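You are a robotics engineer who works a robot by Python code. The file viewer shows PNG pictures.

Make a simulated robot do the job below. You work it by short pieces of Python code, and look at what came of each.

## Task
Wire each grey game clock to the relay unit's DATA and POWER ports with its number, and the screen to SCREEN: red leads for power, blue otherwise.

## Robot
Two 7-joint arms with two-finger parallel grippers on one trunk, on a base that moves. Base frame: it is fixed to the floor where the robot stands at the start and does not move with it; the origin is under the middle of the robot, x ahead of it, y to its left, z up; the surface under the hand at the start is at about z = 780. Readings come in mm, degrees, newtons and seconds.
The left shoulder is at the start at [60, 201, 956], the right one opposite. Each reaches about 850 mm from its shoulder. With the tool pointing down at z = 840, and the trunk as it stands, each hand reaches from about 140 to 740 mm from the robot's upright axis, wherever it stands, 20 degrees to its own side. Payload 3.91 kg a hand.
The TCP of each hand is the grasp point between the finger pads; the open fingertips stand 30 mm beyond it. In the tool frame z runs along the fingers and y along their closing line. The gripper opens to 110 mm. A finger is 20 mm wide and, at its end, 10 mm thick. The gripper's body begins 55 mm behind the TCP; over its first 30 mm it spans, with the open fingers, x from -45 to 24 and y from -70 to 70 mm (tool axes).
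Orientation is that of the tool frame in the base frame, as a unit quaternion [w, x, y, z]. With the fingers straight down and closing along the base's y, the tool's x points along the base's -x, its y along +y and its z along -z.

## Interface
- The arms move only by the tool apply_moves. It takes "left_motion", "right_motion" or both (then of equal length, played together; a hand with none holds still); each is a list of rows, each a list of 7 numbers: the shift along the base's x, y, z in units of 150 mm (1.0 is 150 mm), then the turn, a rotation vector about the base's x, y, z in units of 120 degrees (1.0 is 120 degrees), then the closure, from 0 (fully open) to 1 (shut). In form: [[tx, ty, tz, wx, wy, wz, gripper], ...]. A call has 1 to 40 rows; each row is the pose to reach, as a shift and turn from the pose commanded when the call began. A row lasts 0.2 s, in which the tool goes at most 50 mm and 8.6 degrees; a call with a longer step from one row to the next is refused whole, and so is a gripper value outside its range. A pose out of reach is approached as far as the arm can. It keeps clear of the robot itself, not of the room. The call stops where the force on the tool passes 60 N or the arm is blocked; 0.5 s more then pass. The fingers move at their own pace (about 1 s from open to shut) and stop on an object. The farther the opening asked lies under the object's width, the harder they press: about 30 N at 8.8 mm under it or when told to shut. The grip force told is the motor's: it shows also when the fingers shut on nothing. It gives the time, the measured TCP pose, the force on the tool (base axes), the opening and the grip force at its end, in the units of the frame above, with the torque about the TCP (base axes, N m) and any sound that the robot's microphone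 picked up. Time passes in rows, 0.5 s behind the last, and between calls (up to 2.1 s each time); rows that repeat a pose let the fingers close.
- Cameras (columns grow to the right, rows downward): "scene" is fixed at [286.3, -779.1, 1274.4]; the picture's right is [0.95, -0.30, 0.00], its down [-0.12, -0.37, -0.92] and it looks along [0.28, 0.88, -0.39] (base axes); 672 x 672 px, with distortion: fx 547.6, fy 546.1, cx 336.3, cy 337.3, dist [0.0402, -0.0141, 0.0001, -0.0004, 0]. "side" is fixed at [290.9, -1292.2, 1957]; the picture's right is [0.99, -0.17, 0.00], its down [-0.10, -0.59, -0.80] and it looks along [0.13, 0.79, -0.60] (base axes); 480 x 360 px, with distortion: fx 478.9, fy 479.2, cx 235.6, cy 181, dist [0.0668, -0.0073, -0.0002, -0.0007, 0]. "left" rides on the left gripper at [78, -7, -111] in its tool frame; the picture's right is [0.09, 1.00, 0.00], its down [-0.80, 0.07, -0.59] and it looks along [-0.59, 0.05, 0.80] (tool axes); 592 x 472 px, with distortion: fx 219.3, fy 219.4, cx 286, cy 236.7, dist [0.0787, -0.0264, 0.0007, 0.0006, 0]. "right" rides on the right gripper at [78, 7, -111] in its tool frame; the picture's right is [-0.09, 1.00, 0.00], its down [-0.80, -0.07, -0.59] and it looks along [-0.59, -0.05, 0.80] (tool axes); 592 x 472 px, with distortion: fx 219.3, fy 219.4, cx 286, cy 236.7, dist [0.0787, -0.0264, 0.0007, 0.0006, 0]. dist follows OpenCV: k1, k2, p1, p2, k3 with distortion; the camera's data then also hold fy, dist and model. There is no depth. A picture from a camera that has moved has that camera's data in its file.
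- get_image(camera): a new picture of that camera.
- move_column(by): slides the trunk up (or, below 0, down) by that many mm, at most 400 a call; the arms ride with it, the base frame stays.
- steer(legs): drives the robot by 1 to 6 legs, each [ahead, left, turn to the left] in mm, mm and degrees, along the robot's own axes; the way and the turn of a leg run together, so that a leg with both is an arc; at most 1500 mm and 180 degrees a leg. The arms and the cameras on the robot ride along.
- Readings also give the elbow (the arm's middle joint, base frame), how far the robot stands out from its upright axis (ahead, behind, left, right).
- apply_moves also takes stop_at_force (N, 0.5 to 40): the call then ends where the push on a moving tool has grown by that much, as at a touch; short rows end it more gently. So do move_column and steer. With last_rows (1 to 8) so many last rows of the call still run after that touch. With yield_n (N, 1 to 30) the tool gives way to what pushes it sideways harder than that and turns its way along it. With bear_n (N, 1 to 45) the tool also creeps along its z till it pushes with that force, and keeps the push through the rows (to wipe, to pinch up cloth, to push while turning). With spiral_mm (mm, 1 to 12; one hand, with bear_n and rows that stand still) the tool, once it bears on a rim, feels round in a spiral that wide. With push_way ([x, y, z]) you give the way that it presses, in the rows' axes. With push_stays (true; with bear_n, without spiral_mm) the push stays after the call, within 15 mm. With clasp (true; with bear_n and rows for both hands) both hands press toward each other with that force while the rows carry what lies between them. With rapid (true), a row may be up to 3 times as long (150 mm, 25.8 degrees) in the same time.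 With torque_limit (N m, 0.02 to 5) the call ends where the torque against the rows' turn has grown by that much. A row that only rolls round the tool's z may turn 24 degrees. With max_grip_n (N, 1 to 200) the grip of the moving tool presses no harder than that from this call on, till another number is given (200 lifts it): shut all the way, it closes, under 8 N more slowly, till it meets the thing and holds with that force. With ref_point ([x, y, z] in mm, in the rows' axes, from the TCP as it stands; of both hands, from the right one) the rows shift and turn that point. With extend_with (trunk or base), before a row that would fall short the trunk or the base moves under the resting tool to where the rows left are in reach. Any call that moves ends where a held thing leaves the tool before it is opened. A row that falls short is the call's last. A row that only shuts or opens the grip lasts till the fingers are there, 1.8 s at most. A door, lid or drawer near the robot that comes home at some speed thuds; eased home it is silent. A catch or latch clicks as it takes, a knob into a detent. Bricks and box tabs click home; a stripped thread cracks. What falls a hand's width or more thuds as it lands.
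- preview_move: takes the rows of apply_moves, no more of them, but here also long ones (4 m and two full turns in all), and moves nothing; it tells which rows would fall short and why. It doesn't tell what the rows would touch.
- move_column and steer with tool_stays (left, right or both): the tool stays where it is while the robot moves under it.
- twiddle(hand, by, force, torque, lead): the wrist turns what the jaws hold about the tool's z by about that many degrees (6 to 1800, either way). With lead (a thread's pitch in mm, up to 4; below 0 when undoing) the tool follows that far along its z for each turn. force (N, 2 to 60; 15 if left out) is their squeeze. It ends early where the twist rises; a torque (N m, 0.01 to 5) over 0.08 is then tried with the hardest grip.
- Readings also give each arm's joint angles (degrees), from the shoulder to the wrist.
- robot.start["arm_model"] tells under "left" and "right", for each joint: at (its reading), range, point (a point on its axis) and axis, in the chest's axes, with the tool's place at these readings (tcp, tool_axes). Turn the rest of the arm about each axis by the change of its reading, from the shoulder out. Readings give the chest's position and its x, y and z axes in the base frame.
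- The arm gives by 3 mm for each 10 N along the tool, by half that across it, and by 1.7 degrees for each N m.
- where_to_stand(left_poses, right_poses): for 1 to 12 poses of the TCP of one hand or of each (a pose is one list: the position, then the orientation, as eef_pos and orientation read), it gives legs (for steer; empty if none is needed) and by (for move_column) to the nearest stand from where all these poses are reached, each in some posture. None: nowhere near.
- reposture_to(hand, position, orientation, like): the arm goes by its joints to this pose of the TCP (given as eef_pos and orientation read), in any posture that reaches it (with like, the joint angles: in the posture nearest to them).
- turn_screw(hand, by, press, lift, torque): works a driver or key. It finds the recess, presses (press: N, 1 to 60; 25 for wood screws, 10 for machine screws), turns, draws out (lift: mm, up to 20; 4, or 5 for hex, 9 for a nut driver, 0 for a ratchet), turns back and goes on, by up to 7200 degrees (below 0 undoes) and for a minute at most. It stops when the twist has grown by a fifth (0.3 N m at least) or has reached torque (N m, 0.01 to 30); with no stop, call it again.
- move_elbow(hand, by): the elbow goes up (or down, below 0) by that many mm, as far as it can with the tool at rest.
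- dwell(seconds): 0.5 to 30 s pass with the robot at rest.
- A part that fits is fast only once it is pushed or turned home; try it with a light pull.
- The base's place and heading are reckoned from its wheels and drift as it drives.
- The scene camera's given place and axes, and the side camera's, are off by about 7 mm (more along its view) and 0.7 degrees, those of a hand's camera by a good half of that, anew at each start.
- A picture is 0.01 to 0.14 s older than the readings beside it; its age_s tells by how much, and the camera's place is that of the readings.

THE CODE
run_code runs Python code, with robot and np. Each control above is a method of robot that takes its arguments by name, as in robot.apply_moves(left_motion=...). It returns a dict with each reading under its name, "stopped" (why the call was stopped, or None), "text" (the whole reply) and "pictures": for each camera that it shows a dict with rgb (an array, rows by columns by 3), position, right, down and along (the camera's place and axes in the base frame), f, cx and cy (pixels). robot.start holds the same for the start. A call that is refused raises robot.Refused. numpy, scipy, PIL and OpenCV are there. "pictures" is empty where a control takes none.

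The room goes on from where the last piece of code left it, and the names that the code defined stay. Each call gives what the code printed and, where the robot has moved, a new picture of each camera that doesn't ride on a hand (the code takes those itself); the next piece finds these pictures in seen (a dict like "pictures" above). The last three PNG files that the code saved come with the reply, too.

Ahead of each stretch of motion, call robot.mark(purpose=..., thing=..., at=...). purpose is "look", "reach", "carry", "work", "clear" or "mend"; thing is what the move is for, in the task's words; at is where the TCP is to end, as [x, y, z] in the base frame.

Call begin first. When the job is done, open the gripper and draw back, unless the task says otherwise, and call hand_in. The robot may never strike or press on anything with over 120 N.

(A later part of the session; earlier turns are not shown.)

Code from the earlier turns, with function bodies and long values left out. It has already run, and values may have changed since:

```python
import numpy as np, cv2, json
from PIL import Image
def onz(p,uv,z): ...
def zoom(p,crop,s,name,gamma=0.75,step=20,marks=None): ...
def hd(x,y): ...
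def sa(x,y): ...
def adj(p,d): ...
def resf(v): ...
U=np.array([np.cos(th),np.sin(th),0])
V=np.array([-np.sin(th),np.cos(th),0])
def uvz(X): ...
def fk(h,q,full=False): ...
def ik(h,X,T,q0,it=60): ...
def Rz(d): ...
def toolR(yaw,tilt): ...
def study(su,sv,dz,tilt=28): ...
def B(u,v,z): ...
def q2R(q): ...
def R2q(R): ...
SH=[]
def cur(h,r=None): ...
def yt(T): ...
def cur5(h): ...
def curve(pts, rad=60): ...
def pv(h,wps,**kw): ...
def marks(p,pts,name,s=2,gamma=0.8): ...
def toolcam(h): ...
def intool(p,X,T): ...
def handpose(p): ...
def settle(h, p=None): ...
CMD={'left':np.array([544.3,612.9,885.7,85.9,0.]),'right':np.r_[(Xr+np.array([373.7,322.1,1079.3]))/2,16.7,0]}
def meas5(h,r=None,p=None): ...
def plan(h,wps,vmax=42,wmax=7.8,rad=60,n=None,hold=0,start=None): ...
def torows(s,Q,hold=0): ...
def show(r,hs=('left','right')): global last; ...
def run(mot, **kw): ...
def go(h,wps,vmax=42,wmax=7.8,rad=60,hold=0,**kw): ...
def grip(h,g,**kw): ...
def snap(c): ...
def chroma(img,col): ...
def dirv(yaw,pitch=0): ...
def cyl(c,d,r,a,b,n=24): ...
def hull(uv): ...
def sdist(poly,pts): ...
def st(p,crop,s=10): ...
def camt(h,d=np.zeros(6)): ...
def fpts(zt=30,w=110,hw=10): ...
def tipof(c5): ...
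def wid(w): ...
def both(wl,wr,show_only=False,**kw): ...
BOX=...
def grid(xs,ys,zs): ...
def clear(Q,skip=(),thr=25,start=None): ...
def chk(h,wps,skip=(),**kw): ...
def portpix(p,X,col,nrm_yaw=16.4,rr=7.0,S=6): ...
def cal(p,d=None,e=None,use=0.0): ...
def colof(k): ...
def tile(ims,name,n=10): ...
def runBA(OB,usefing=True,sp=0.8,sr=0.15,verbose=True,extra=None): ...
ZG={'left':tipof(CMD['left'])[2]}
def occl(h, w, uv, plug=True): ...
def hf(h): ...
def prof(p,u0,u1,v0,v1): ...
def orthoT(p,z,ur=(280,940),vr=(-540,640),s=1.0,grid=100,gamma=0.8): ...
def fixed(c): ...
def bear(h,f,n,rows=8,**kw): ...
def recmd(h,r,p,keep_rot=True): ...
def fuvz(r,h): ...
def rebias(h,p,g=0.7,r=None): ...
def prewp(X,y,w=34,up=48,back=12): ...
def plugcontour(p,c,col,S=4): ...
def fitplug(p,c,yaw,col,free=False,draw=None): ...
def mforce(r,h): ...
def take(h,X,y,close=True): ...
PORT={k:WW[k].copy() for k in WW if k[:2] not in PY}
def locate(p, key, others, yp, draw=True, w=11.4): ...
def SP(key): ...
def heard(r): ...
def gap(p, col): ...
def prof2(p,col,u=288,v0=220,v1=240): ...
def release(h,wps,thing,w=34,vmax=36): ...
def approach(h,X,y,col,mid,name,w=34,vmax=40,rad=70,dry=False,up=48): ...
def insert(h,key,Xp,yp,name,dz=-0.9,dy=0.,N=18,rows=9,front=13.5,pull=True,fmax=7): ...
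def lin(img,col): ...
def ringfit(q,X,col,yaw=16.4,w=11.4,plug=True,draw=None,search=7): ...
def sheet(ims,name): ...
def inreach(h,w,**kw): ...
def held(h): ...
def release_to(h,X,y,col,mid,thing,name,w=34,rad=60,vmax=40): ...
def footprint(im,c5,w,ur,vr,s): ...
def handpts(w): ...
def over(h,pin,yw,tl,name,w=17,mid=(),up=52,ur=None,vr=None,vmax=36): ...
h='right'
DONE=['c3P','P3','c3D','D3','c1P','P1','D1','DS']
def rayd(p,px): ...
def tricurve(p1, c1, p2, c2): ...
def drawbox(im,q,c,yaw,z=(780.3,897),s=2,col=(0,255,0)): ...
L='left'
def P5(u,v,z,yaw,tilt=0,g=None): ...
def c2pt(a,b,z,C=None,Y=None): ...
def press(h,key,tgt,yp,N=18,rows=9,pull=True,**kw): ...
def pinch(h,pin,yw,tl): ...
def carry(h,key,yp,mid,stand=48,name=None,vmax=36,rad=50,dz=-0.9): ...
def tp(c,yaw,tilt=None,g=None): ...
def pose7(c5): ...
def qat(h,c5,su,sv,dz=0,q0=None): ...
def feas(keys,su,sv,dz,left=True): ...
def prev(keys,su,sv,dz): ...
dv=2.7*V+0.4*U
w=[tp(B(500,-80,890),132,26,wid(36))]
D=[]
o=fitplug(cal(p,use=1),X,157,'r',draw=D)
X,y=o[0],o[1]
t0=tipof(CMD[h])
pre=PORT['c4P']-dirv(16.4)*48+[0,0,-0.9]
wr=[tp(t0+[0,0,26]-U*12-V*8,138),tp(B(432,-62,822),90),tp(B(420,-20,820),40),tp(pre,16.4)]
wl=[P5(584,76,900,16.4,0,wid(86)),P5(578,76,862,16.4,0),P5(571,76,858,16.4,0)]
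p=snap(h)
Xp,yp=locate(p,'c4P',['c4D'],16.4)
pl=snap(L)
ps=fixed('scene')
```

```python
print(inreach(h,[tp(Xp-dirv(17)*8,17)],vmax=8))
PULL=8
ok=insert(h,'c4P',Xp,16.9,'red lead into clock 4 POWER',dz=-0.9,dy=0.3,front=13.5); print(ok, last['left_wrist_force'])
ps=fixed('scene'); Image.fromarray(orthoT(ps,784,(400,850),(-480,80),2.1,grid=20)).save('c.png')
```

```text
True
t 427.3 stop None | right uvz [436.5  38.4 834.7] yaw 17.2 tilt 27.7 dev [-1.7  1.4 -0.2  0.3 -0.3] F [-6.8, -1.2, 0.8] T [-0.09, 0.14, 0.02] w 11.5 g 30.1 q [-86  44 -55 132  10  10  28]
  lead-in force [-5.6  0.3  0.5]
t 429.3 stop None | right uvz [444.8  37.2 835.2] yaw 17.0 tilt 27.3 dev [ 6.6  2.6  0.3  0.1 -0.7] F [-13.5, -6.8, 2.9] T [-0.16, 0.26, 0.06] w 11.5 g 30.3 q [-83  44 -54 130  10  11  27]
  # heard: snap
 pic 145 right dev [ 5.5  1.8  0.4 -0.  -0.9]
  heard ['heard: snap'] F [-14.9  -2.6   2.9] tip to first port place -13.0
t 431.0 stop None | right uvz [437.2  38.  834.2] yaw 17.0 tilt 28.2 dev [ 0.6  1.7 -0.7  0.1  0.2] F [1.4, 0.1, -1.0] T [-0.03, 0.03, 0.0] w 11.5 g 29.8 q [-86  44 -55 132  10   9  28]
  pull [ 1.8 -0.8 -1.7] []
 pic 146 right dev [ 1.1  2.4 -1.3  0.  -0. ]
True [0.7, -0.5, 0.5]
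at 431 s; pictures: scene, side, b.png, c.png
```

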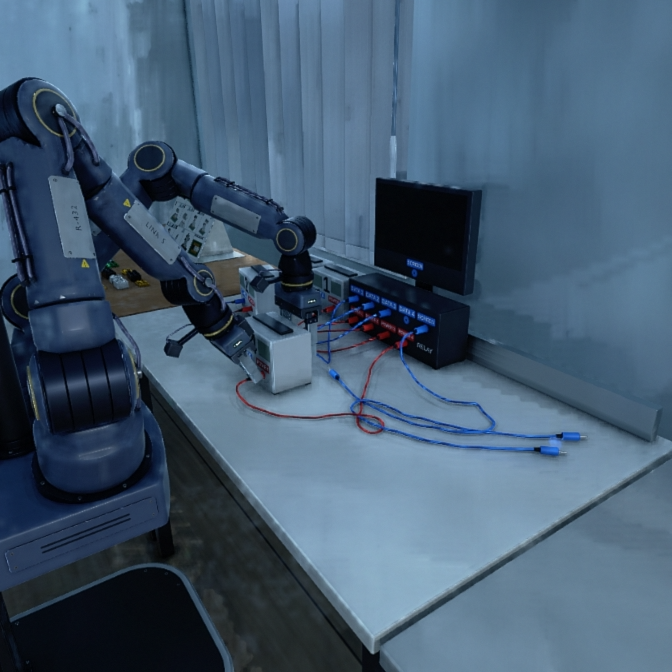

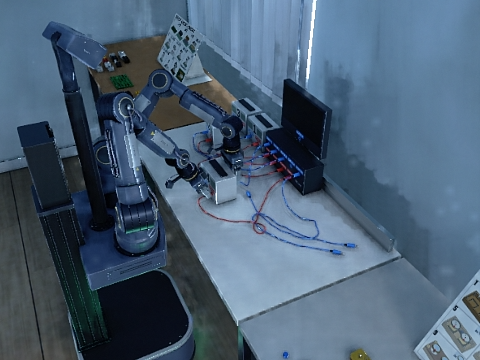

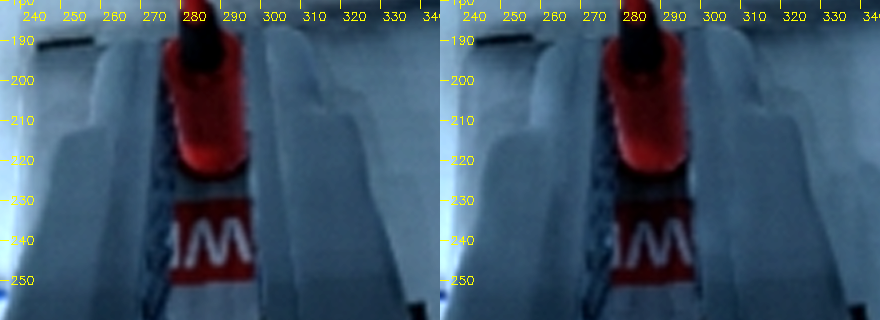

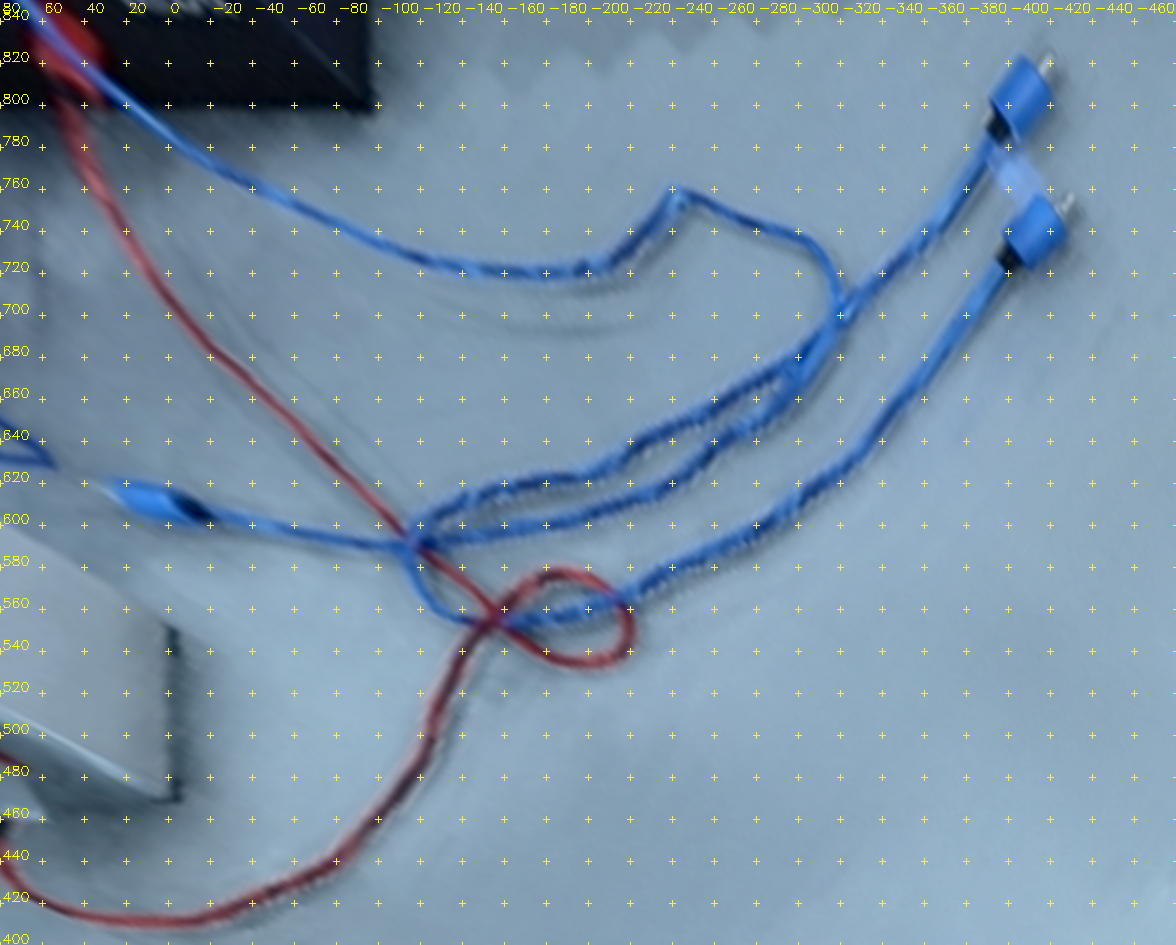

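```python
DONE.append('c4P'); PORT['c4D']=B(463.5,108.7,809.4); BOX['c4'][0]=510
X=B(738,-409,786.6); y=-21
mid=[tp(B(430,-110,885),8),tp(B(620,-320,885),-14)]
X,y=release_to(h,X,y,'b',mid,'red lead in clock 4 POWER','blue lead for clock 4',w=32)
p=SH[-1]; Image.fromarray(cv2.resize(p['rgb'],None,fx=2,fy=2,interpolation=cv2.INTER_CUBIC)).save('b.png')
```

```text
t 431.8 stop None | right uvz [436.9  39.1 834.7] yaw 17.0 tilt 28.1 dev [ 0.   2.7 -0.2  0.1  0.1] F [-0.2, -0.5, 0.6] T [0.0, -0.03, 0.0] w 31.8 g 0.0 q [-86  44 -55 132  10   9  28]
 pic 147 right dev [ 1.3  0.7 -1.3 -0.1 -0.1]
right 17 rows clear: {('finger', 'c4'): (7.8, 0), ('body', 'c4'): (17.4, 0)}
  every row is in reach
t 436.3 stop None | right uvz [ 719.9 -393.7  859.6] yaw -20.9 tilt 28.1 dev [ 2.7  0.2 -1.5  0.1  0.1] F [0.6, 0.6, -0.4] T [0.02, -0.01, 0.02] w 31.8 g 0.1 q [ -4  50 -46  64  13  39   8]
 pic 148 right dev [ 2.7 -0.1  1.3  0.1 -0. ]
  plug [ 733.02 -413.12  786.6 ] [-28.93   0.91   0.33] shift [-1.5 -6.3  0. ]
at 436 s; pictures: scene, side, a.png, b.png
```

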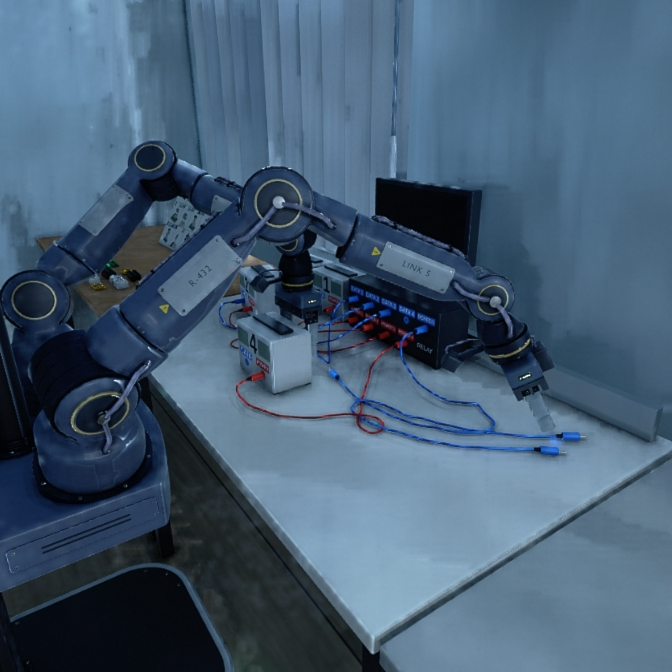

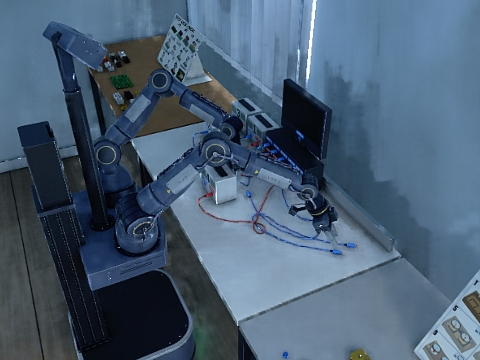

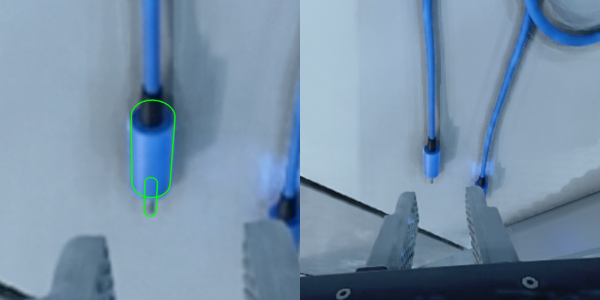

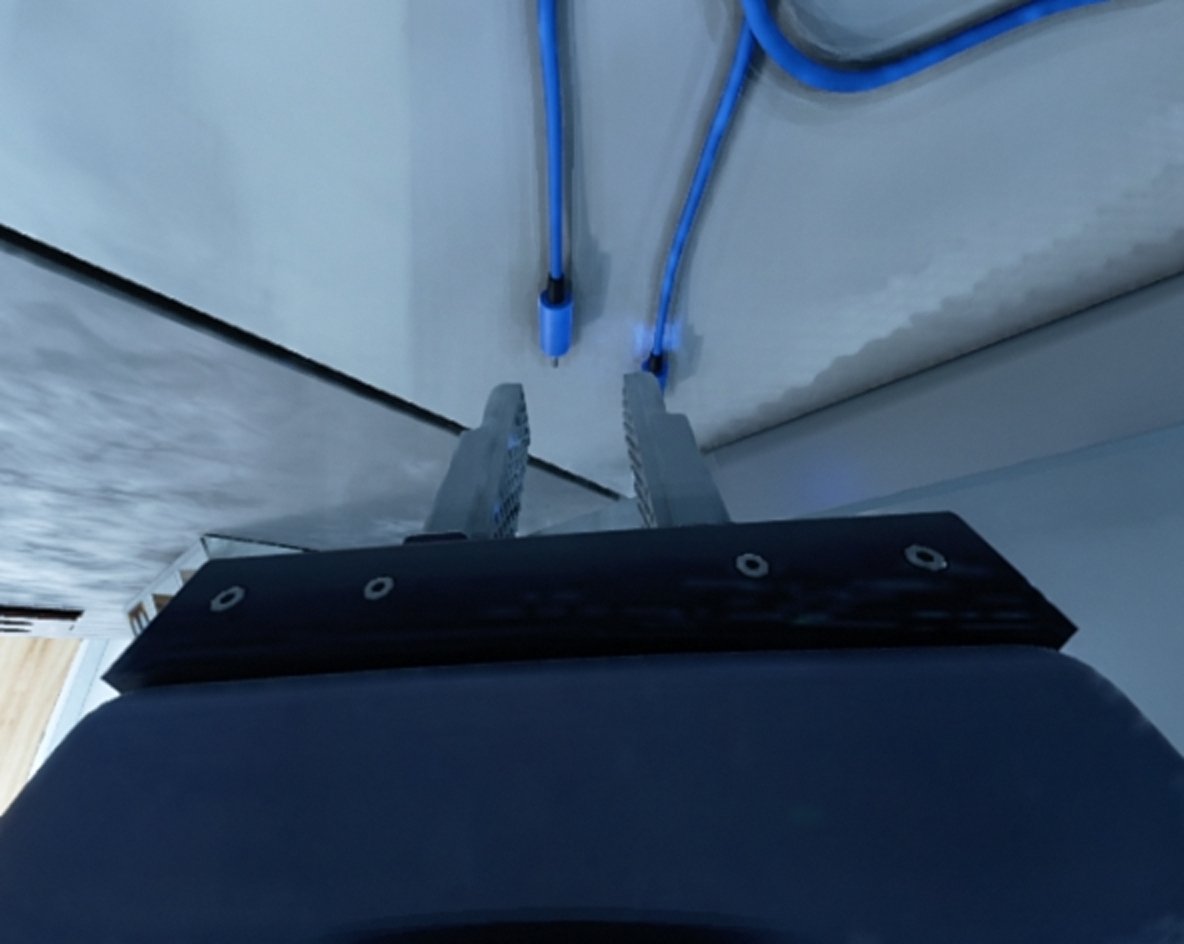

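```python
p=take(h,X,-27); print(held(h)); im0=st(p,(260,170,320,240),6)
if held(h):
    t0=tipof(CMD[h])
    mid=[tp(t0+[0,0,70]-dirv(-27)*25,-26),tp(B(600,-320,960),-15),tp(B(440,-150,985),2),tp(B(395,40,915),14),tp(B(408,106,850),16.6)]
    p=carry(h,'c4D',16.8,mid,name='blue lead for clock 4',vmax=38,rad=60)
    Xp,yp=locate(p,'c4D',[],16.8)
    sheet([cv2.resize(p['rgb'],None,fx=1.5,fy=1.5,interpolation=cv2.INTER_CUBIC),im0],'b.png')
    ps=fixed('scene'); Image.fromarray(st(ps,(200,320,600,480),3)).save('c.png')
```

```text
t 438.0 stop None | right uvz [ 725.3 -404.1  811.8] yaw -26.7 tilt 27.7 dev [ 2.6  0.1  1.2  0.3 -0.3] F [0.8, 0.2, -0.4] T [-0.03, 0.0, -0.02] w 31.8 g 0.1 q [ -1  57 -47  62  15  36  14]
  Fz -0.43
t 438.7 stop None | right uvz [ 725.1 -404.   811.8] yaw -26.7 tilt 27.9 dev [ 2.4  0.2  2.4  0.3 -0.1] F [1.5, -1.5, 2.9] T [-0.05, -0.07, -0.01] w 31.8 g 0.1 q [ -1  57 -47  62  15  36  14]
  Fz 2.49
t 439.7 stop None | right uvz [ 723.4 -402.9  811. ] yaw -26.7 tilt 27.9 dev [ 0.4  0.7  0.8  0.3 -0.1] F [-1.8, -0.6, 4.0] T [-0.02, 0.01, 0.02] w 11.2 g 29.8 q [ -1  57 -47  62  15  36  14]
  tip z 783.6767857142858
 pic 149 right dev [-0.8  0.9  0.9  0.1 -0.2]
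True
right 23 rows clear: {('finger', 'table'): (4.9, 0)}
t 442.0 stop stopped in row 7 (right hand): the held thing left the tool; the commanded pose is now the measured one | right uvz [ 634.7 -340.5  946.6] yaw -19.3 tilt 28.0 dev [ 350.5 -364.6  111.6  -36.1    0. ] F [-0.6, 0.8, -0.1] T [0.0, 0.0, 0.01] w 0.0 g 23.9 q [-18  28 -44  86 -11  39  22]
  # stopped in row 7 (right hand): the held thing left the tool; the commanded pose is now the measured one
  CMD reset for right
 pic 150 right dev [-2.6  1.5  0.1 -0.2  0. ]
Traceback (most recent call last):
  File "code170", line 6, in <module>
    Xp,yp=locate(p,'c4D',[],16.8)
          ~~~~~~^^^^^^^^^^^^^^^^^
  File "code43", line 19, in locate
    s=least_squares(f,np.r_[PORT[key],yp]); sd_=np.sqrt(np.diag(np.linalg.inv(s.jac.T@s.jac)))
                                                                ~~~~~~~~~~~~~^^^^^^^^^^^^^^^
numpy.linalg.LinAlgError: Singular matrix
at 442 s; pictures: scene, side
```

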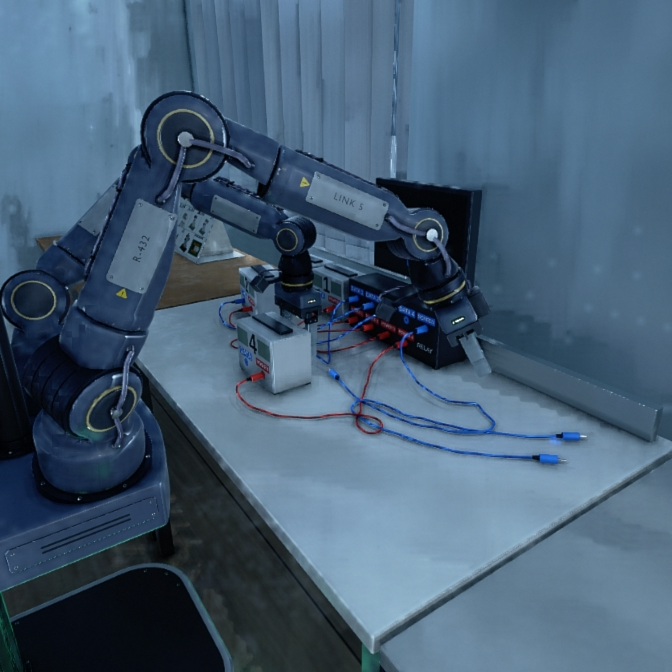

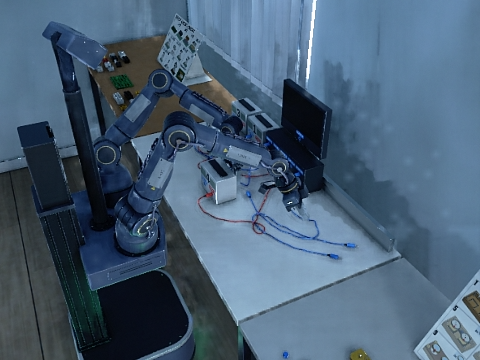

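```python
print(last['text'][:900])
sheet([st(SH[149],(255,165,325,245),7),st(SH[112],(255,165,325,245),7)],'a.png')
p=SH[150]; D=[]; ps=fixed('scene'); Xs=onz(ps,np.array([548.5,459.]),786.6); print(uvz(Xs))
Image.fromarray(cv2.resize(p['rgb'],None,fx=2,fy=2,interpolation=cv2.INTER_CUBIC)).save('b.png')
Image.fromarray(orthoT(ps,785,(600,850),(-480,-250),4,grid=20)).save('c.png')
```

```text
time: 442.0
left_eef_pos: [526.0, 233.5, 857.4]
left_orientation: [-0.001, -0.145, 0.989, 0.002]
left_wrist_force: [-0.3, 0.1, 0.4]
left_wrist_torque: [0.0, -0.01, 0.02]
left_gripper_width: 85.9
left_gripper_force: 0.2
left_joint angles: [-10.0, 51.0, 29.1, 82.2, -42.6, 69.6, 53.5]
left_elbow: [289.2, 408.8, 1171.9]
right_eef_pos: [705.0, -147.4, 946.6]
right_orientation: [0.239, 0.163, 0.957, -0.039]
right_wrist_force: [-0.6, 0.8, -0.1]
right_wrist_torque: [0.0, 0.0, 0.01]
right_gripper_width: 0.0
right_gripper_force: 23.9
right_joint angles: [-17.8, 27.6, -43.7, 85.7, -10.8, 39.1, 21.7]
right_elbow: [323.3, -95.0, 1254.7]
right joints allow a turn about the tool's z of: [200.0, -220.0]
trunk travel left (down, up): [-402.0, 188.0]
robot x, y, heading: [48.8, 96.5, 16.8]
stands out: [585.0, 287.0, 305.0, 462.0]
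chest position: [54.4, 92.8, 957.7]
chest axes: [[0.9571, 0.2897, -0.0027], 
[ 715.37 -429.47  786.6 ]
at 442 s; pictures: a.png, b.png, c.png
```

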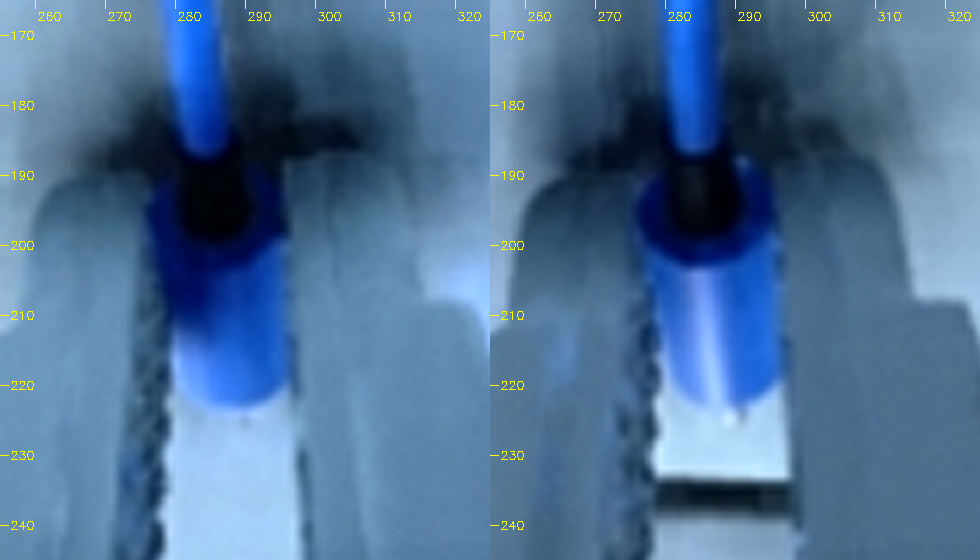

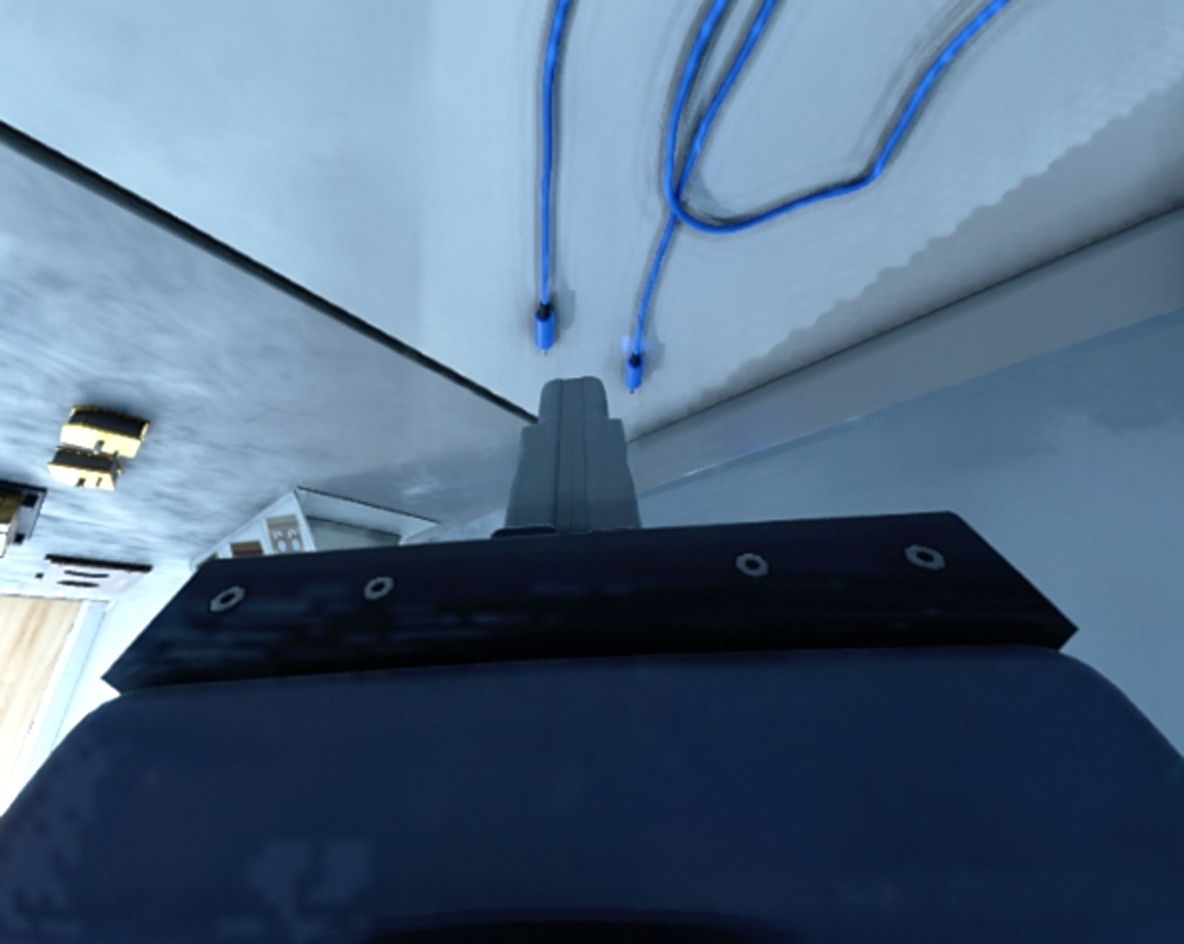

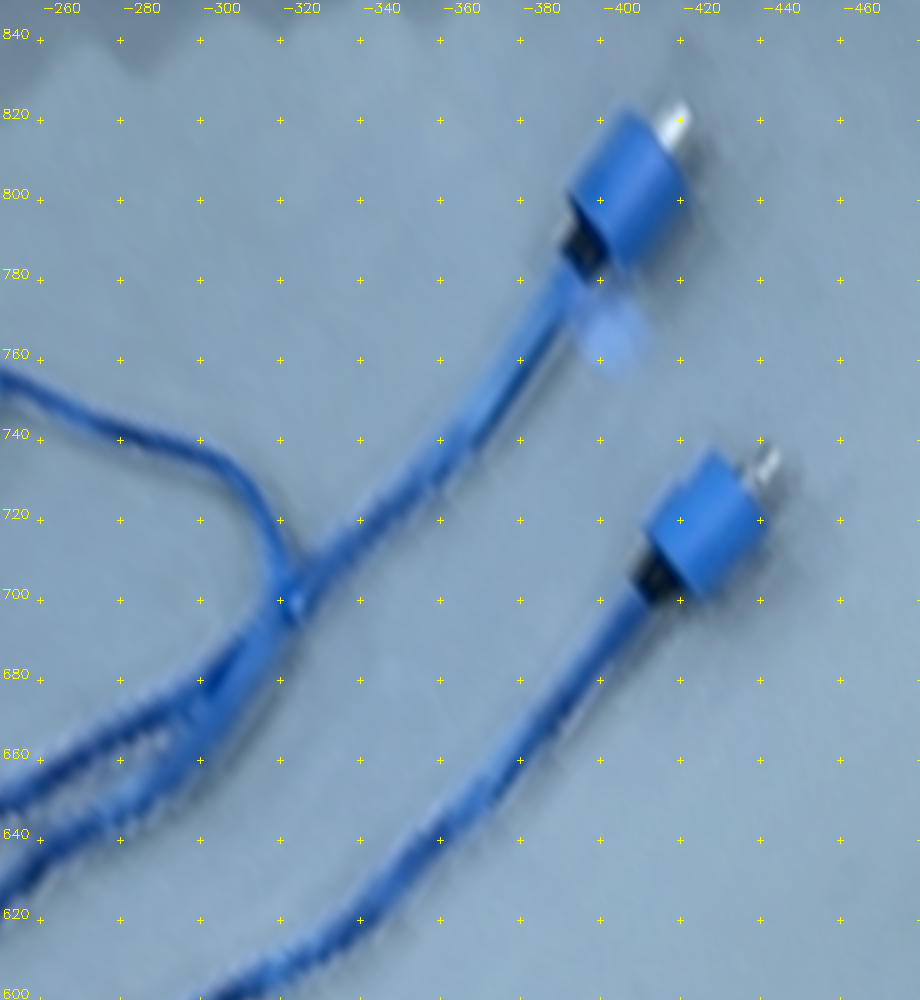

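```python
D=[]; o=fitplug(cal(SH[150],use=1),B(715,-428,786.6),-27,'b',draw=D); print(uvz(o[0]),o[1:]); X,y=o[0],o[1]
CMD[h][3:]=[-19.3,28.]
wp=[prewp(X,y,32)]; print(chk(h,wp,vmax=24),inreach(h,wp,vmax=24))
robot.mark(purpose='mend',thing='blue lead for clock 4, slipped from the fingers',at=tp(X,y)[:3])
go(h,wp,vmax=24,hold=1); p=snap(h)
o=fitplug(cal(p,use=1),X,y,'b',draw=D); print('  plug',uvz(o[0]),np.round(o[1:],2)); X,y=o[0],o[1]
sheet(D+[cv2.resize(zoom(p,(146,0,446,300),1,None,step=0),(300,300))],'a.png')
```

```text
[ 716.29 -426.52  786.6 ] (np.float64(-28.227233638370112), np.float64(0.7175392614924724), 0.29560743604514905)
right 7 rows clear: {}
{} True
t 444.6 stop None | right uvz [ 697.1 -407.8  861.2] yaw -28.2 tilt 28.2 dev [-0.7  0.2  0.1  0.1  0.2] F [0.1, -0.1, -0.5] T [-0.04, -0.01, 0.0] w 32.3 g 0.2 q [ -1  46 -39  67  -2  38  23]
 pic 151 right dev [-0.4  1.4  0.8 -0.1  0.1]
  plug [ 714.35 -425.78  786.6 ] [-28.06   0.65   0.3 ]
at 445 s; pictures: scene, side, a.png
```

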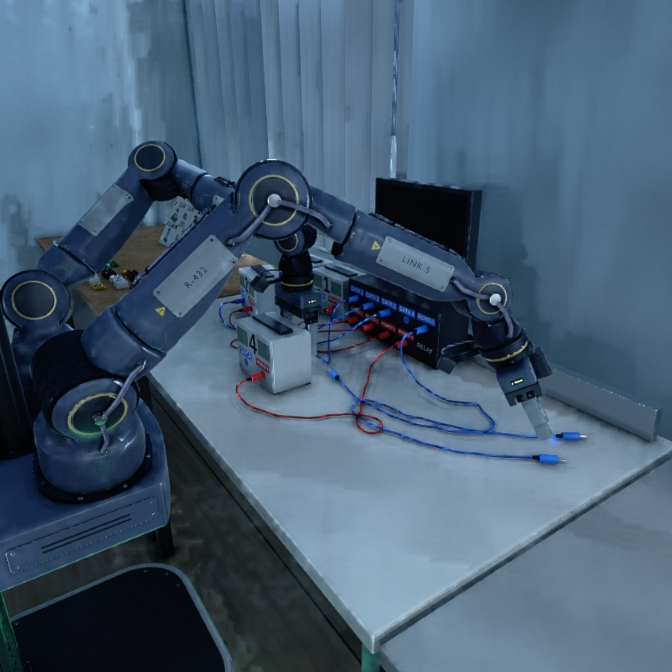

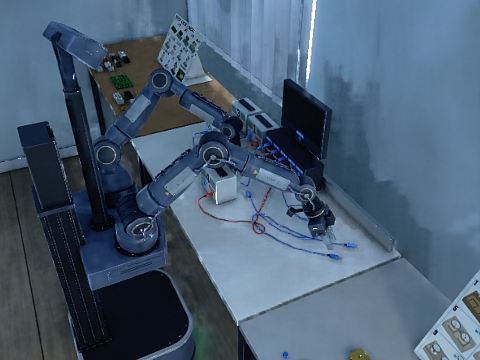

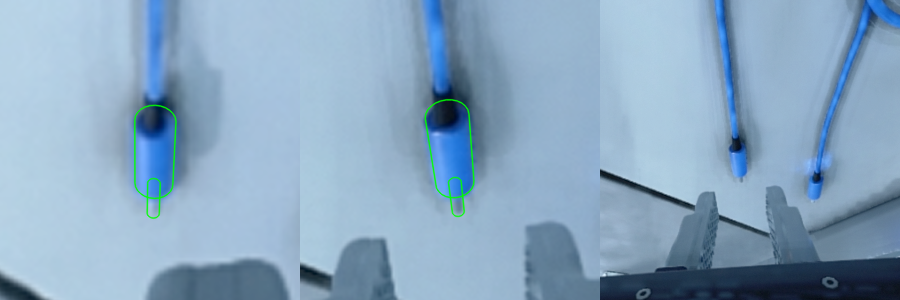

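```python
ZG[h]=784.2
p=take(h,X+dirv(y)*1.0,y); print(held(h)); im0=st(p,(255,165,325,245),7)
if held(h):
    t0=tipof(CMD[h])
    robot.mark(purpose='carry',thing='blue lead for clock 4',at=tp(PORT['c4D']-dirv(16.8)*14,16.8)[:3])
    r=go(h,[tp(t0+[0,0,60]-dirv(y)*6,y)],vmax=16); p=snap(h); print(held(h))
    sheet([im0,st(p,(255,165,325,245),7)],'a.png')
```

```text
t 446.3 stop None | right uvz [ 705.3 -414.7  812.4] yaw -28.1 tilt 28.3 dev [-0.3  1.9  2.6 -0.1  0.3] F [-1.3, -0.2, 3.9] T [-0.09, 0.01, 0.01] w 32.5 g 0.3 q [  3  52 -37  66  -1  33  23]
  Fz 3.62
t 447.1 stop None | right uvz [ 705.2 -414.7  812.5] yaw -27.8 tilt 28.1 dev [-0.4  1.9  1.5  0.3  0.1] F [-0.9, 0.2, 1.4] T [0.03, -0.01, -0.01] w 11.5 g 29.9 q [  4  51 -36  66  -1  33  22]
  tip z 784.4857142857144
 pic 152 right dev [-0.5  3.   1.4  0.3  0.1]
True
t 448.9 stop None | right uvz [ 701.4 -413.5  871.3] yaw -27.7 tilt 28.2 dev [ 0.9 -0.8  0.3  0.4  0.2] F [-0.4, -0.1, -0.5] T [0.05, -0.01, 0.0] w 11.4 g 30.0 q [  0  46 -38  65  -2  39  22]
 pic 153 right dev [ 0.5 -0.   1.4  0.4  0.1]
True
at 449 s; pictures: scene, side, a.png
```

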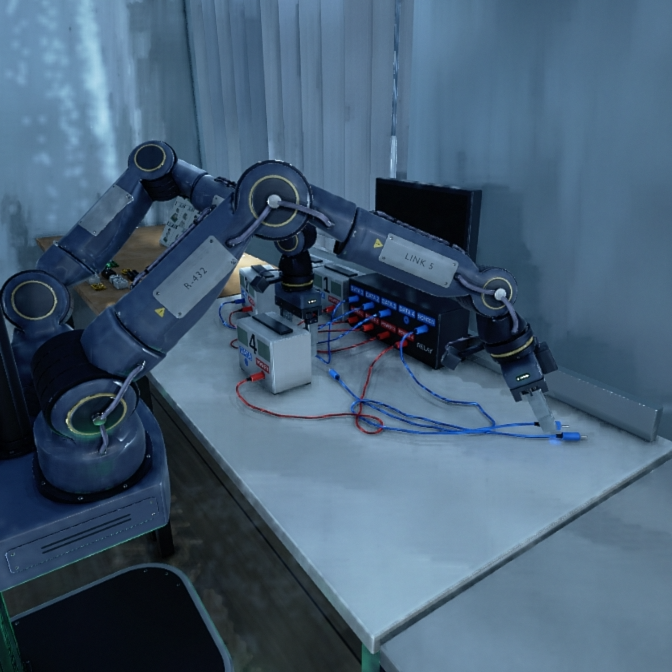

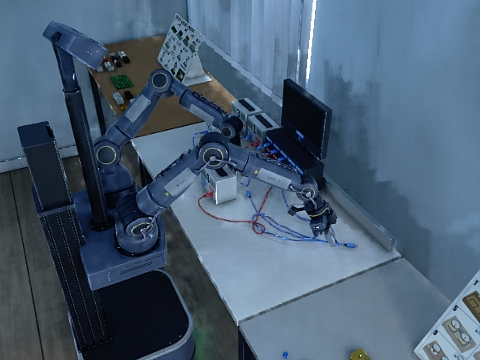

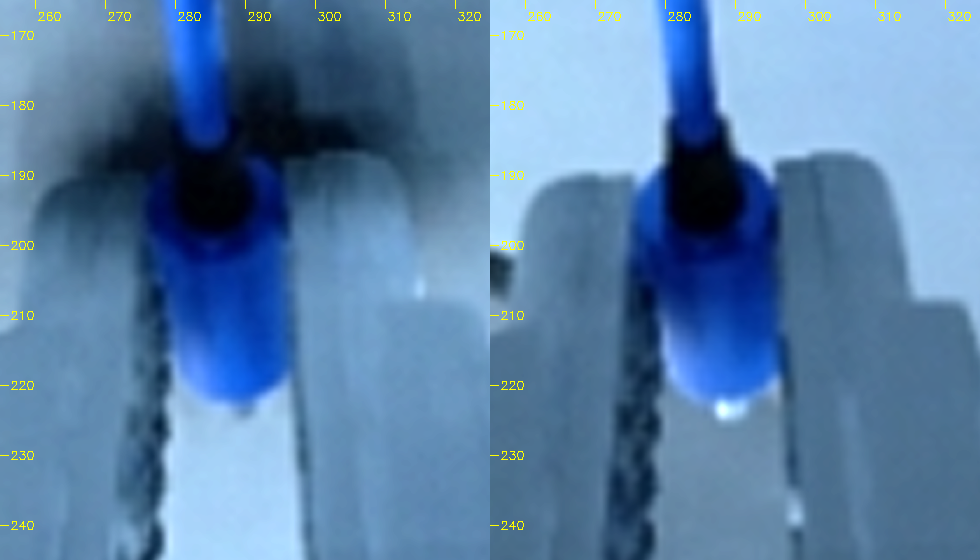

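```python
mid=[tp(B(590,-370,915),-20),tp(B(470,-210,930),-6),tp(B(425,-50,905),8),tp(B(405,70,865),15),tp(B(410,107,832),16.8)]
p=carry(h,'c4D',16.8,mid,name='blue lead for clock 4',vmax=32,rad=60)
print(last['stopped'],held(h))
if held(h) and not last['stopped']:
    Xp,yp=locate(p,'c4D',[],16.8)
sheet([cv2.resize(p['rgb'],None,fx=2,fy=2,interpolation=cv2.INTER_CUBIC)],'b.png')
ps=fixed('scene'); Image.fromarray(st(ps,(200,320,600,480),3)).save('c.png')
```

```text
right 24 rows clear: {('finger', 'table'): (23.3, 23)}
t 454.8 stop None | right uvz [401.  109.1 834. ] yaw 17.1 tilt 28.5 dev [-0.6  0.7 -1.   0.3  0.5] F [-0.1, 0.8, 0.8] T [0.02, -0.02, 0.0] w 11.6 g 30.0 q [-74  38 -23 127 -53  25 101]
 pic 154 right dev [-0.   1.4  0.2  0.3  0.3]
None True
   c4D [291.88 234.81] 1.004 47 0.07
  port [464.72 109.36 809.4 ] yaw 16.8 +- [4.1  1.17 2.   3.  ] res [0. 0. 0. 0.] rel to tip [49.23  0.65  0.9 ]
at 455 s; pictures: scene, side, a.png, b.png, c.png
```

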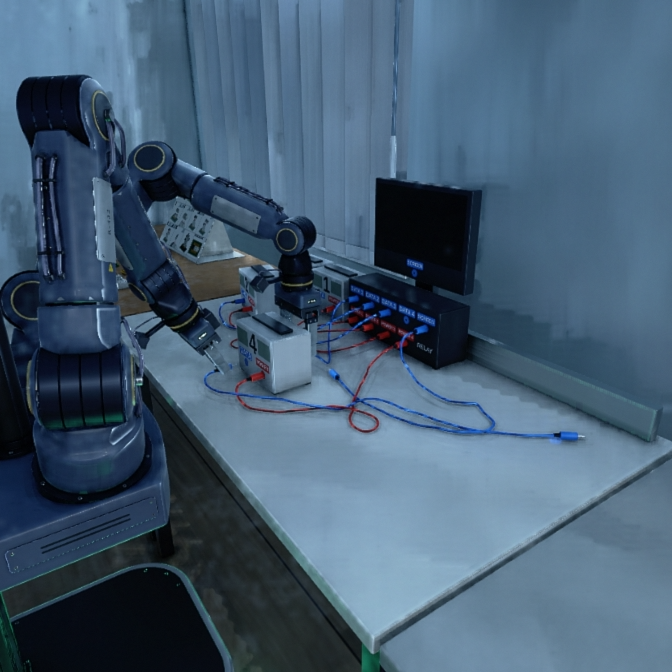

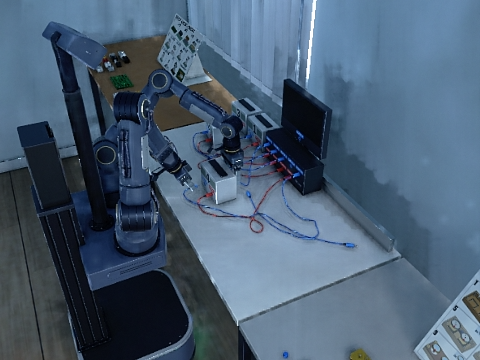

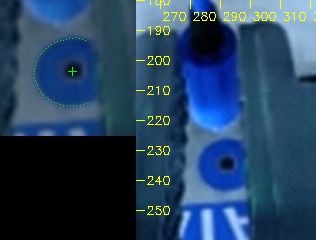

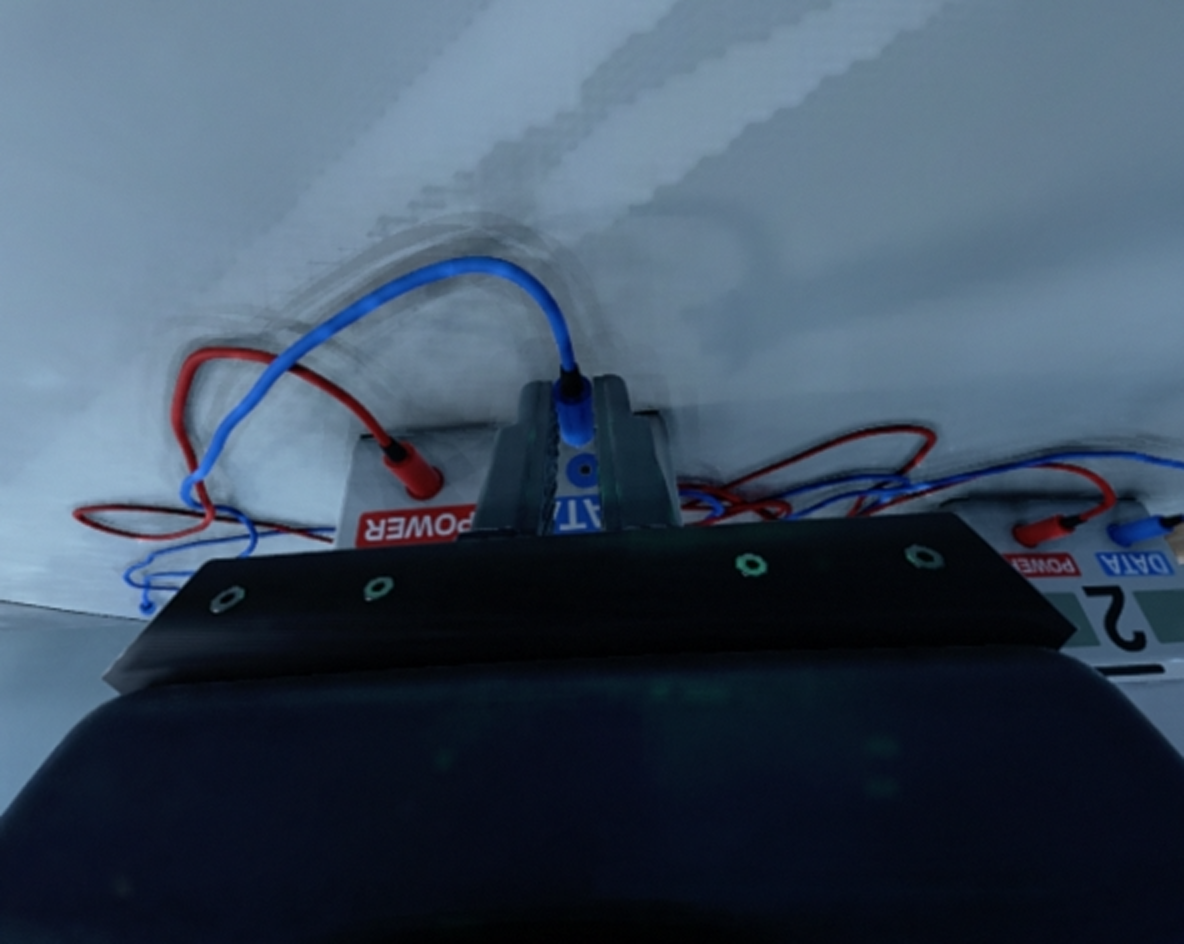

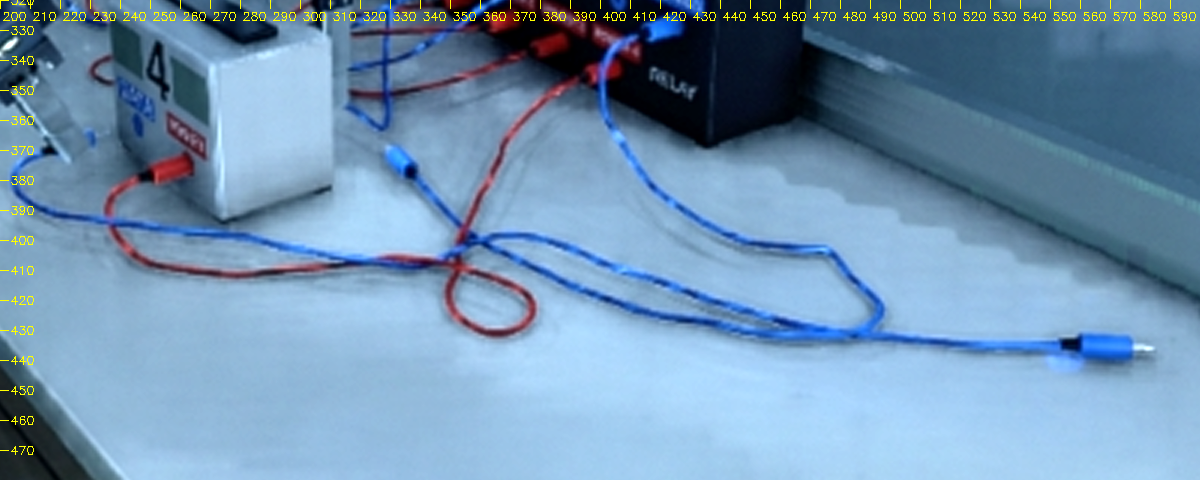

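```python
PULL=7
ok=insert(h,'c4D',Xp,16.8,'blue lead into clock 4 DATA',dz=-0.7,dy=0.4,front=13.5)
print(ok, last['stopped'], uvz(tipof(CMD[h])))
```

```text
t 457.1 stop None | right uvz [431.7 109.5 834.2] yaw 17.1 tilt 28.1 dev [ 0.  -0.  -1.   0.3  0.1] F [-4.1, -0.6, -0.5] T [-0.01, 0.11, 0.01] w 11.6 g 30.7 q [-69  40 -22 123 -53  25  96]
  lead-in force [-3.6 -0.1 -0.6]
t 459.2 stop None | right uvz [441.4 111.8 834.7] yaw 17.3 tilt 27.6 dev [ 8.7  5.  -0.5  0.5 -0.4] F [-14.1, -2.8, 1.8] T [-0.12, 0.31, -0.01] w 11.6 g 30.0 q [-66  40 -21 121 -52  26  93]
  # heard: snap
 pic 155 right dev [ 9.1  4.3 -0.7  0.3 -0.4]
  heard ['heard: snap'] F [-14.3   1.4   1.8] tip to first port place -9.3
t 460.9 stop None | right uvz [436.1 110.9 834. ] yaw 17.1 tilt 28.4 dev [ 1.1  1.7 -1.2  0.3  0.4] F [3.4, 0.0, -2.4] T [-0.04, -0.03, 0.03] w 11.6 g 30.3 q [-69  40 -23 122 -53  25  96]
  pull [ 3.4 -0.5 -1.6] []
 pic 156 right dev [ 1.8  2.2 -1.3  0.1  0.3]
True None [448.6  109.65 808.7 ]
at 461 s; pictures: scene, side, b.png
```

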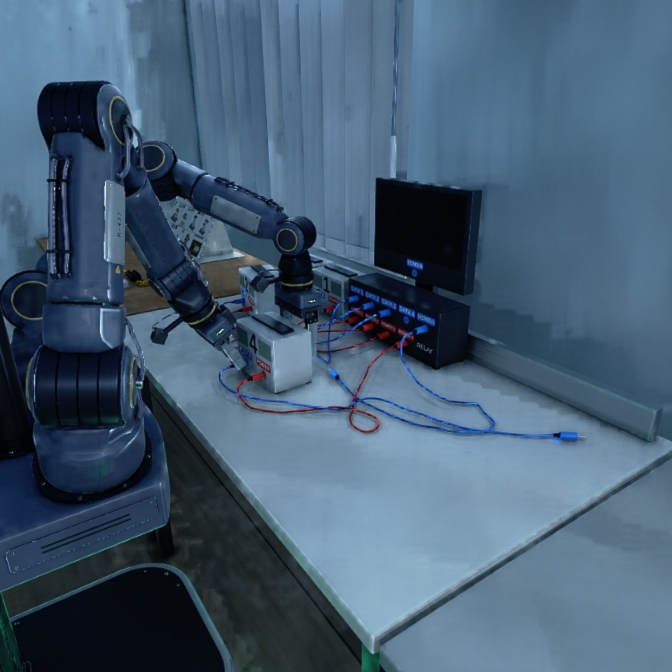

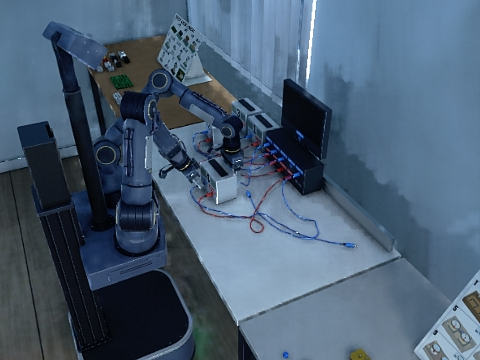

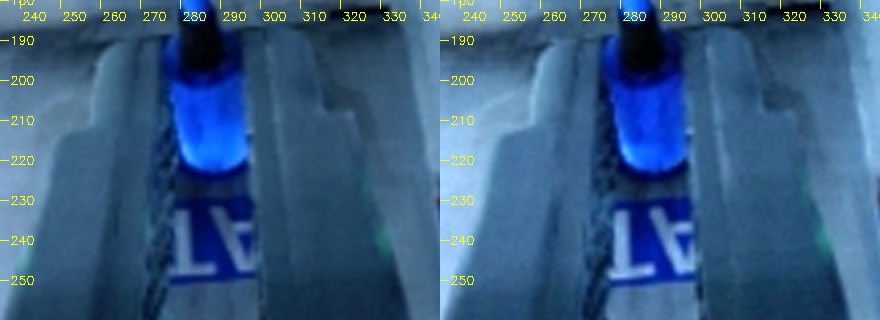

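```python
DONE.append('c4D')
```

```text
at 461 s; pictures: none, as the robot has not moved
```

```python
ps=fixed('scene'); pd=fixed('side')
a=orthoT(ps,784,ur=(330,900),vr=(-480,160),s=1.4); Image.fromarray(a).save('a.png')
zoom(ps,(200,280,600,460),3,'b.png')
Image.fromarray(orthoT(pd,784,ur=(330,900),vr=(-480,260),s=1.2)).save('c.png')
for nm,X0,y0 in [('BA1',B(800,-403,786),-17),('BD2',B(607,0,786),97)]:
    for q in (ps,pd):
        try:
            o=fitplug(q,X0,y0,'b'); print(nm,uvz(o[0]),np.round(o[1:],2))
        except Exception as e: print(nm,e)
print(ZG)
```

```text
BA1 [ 786.97 -401.23  786.  ] [-56.64   4.18   2.26]
BA1 [ 794.9  -402.99  786.  ] [-15.42   0.6    0.44]
BD2 [608.12  -0.63 786.  ] [96.08  0.74  0.37]
BD2 [607.31   0.49 786.  ] [94.83  0.6   0.38]
{'left': np.float64(785.9003449793377), 'right': np.float64(784.3428571428572)}
at 461 s; pictures: a.png, b.png, c.png
```

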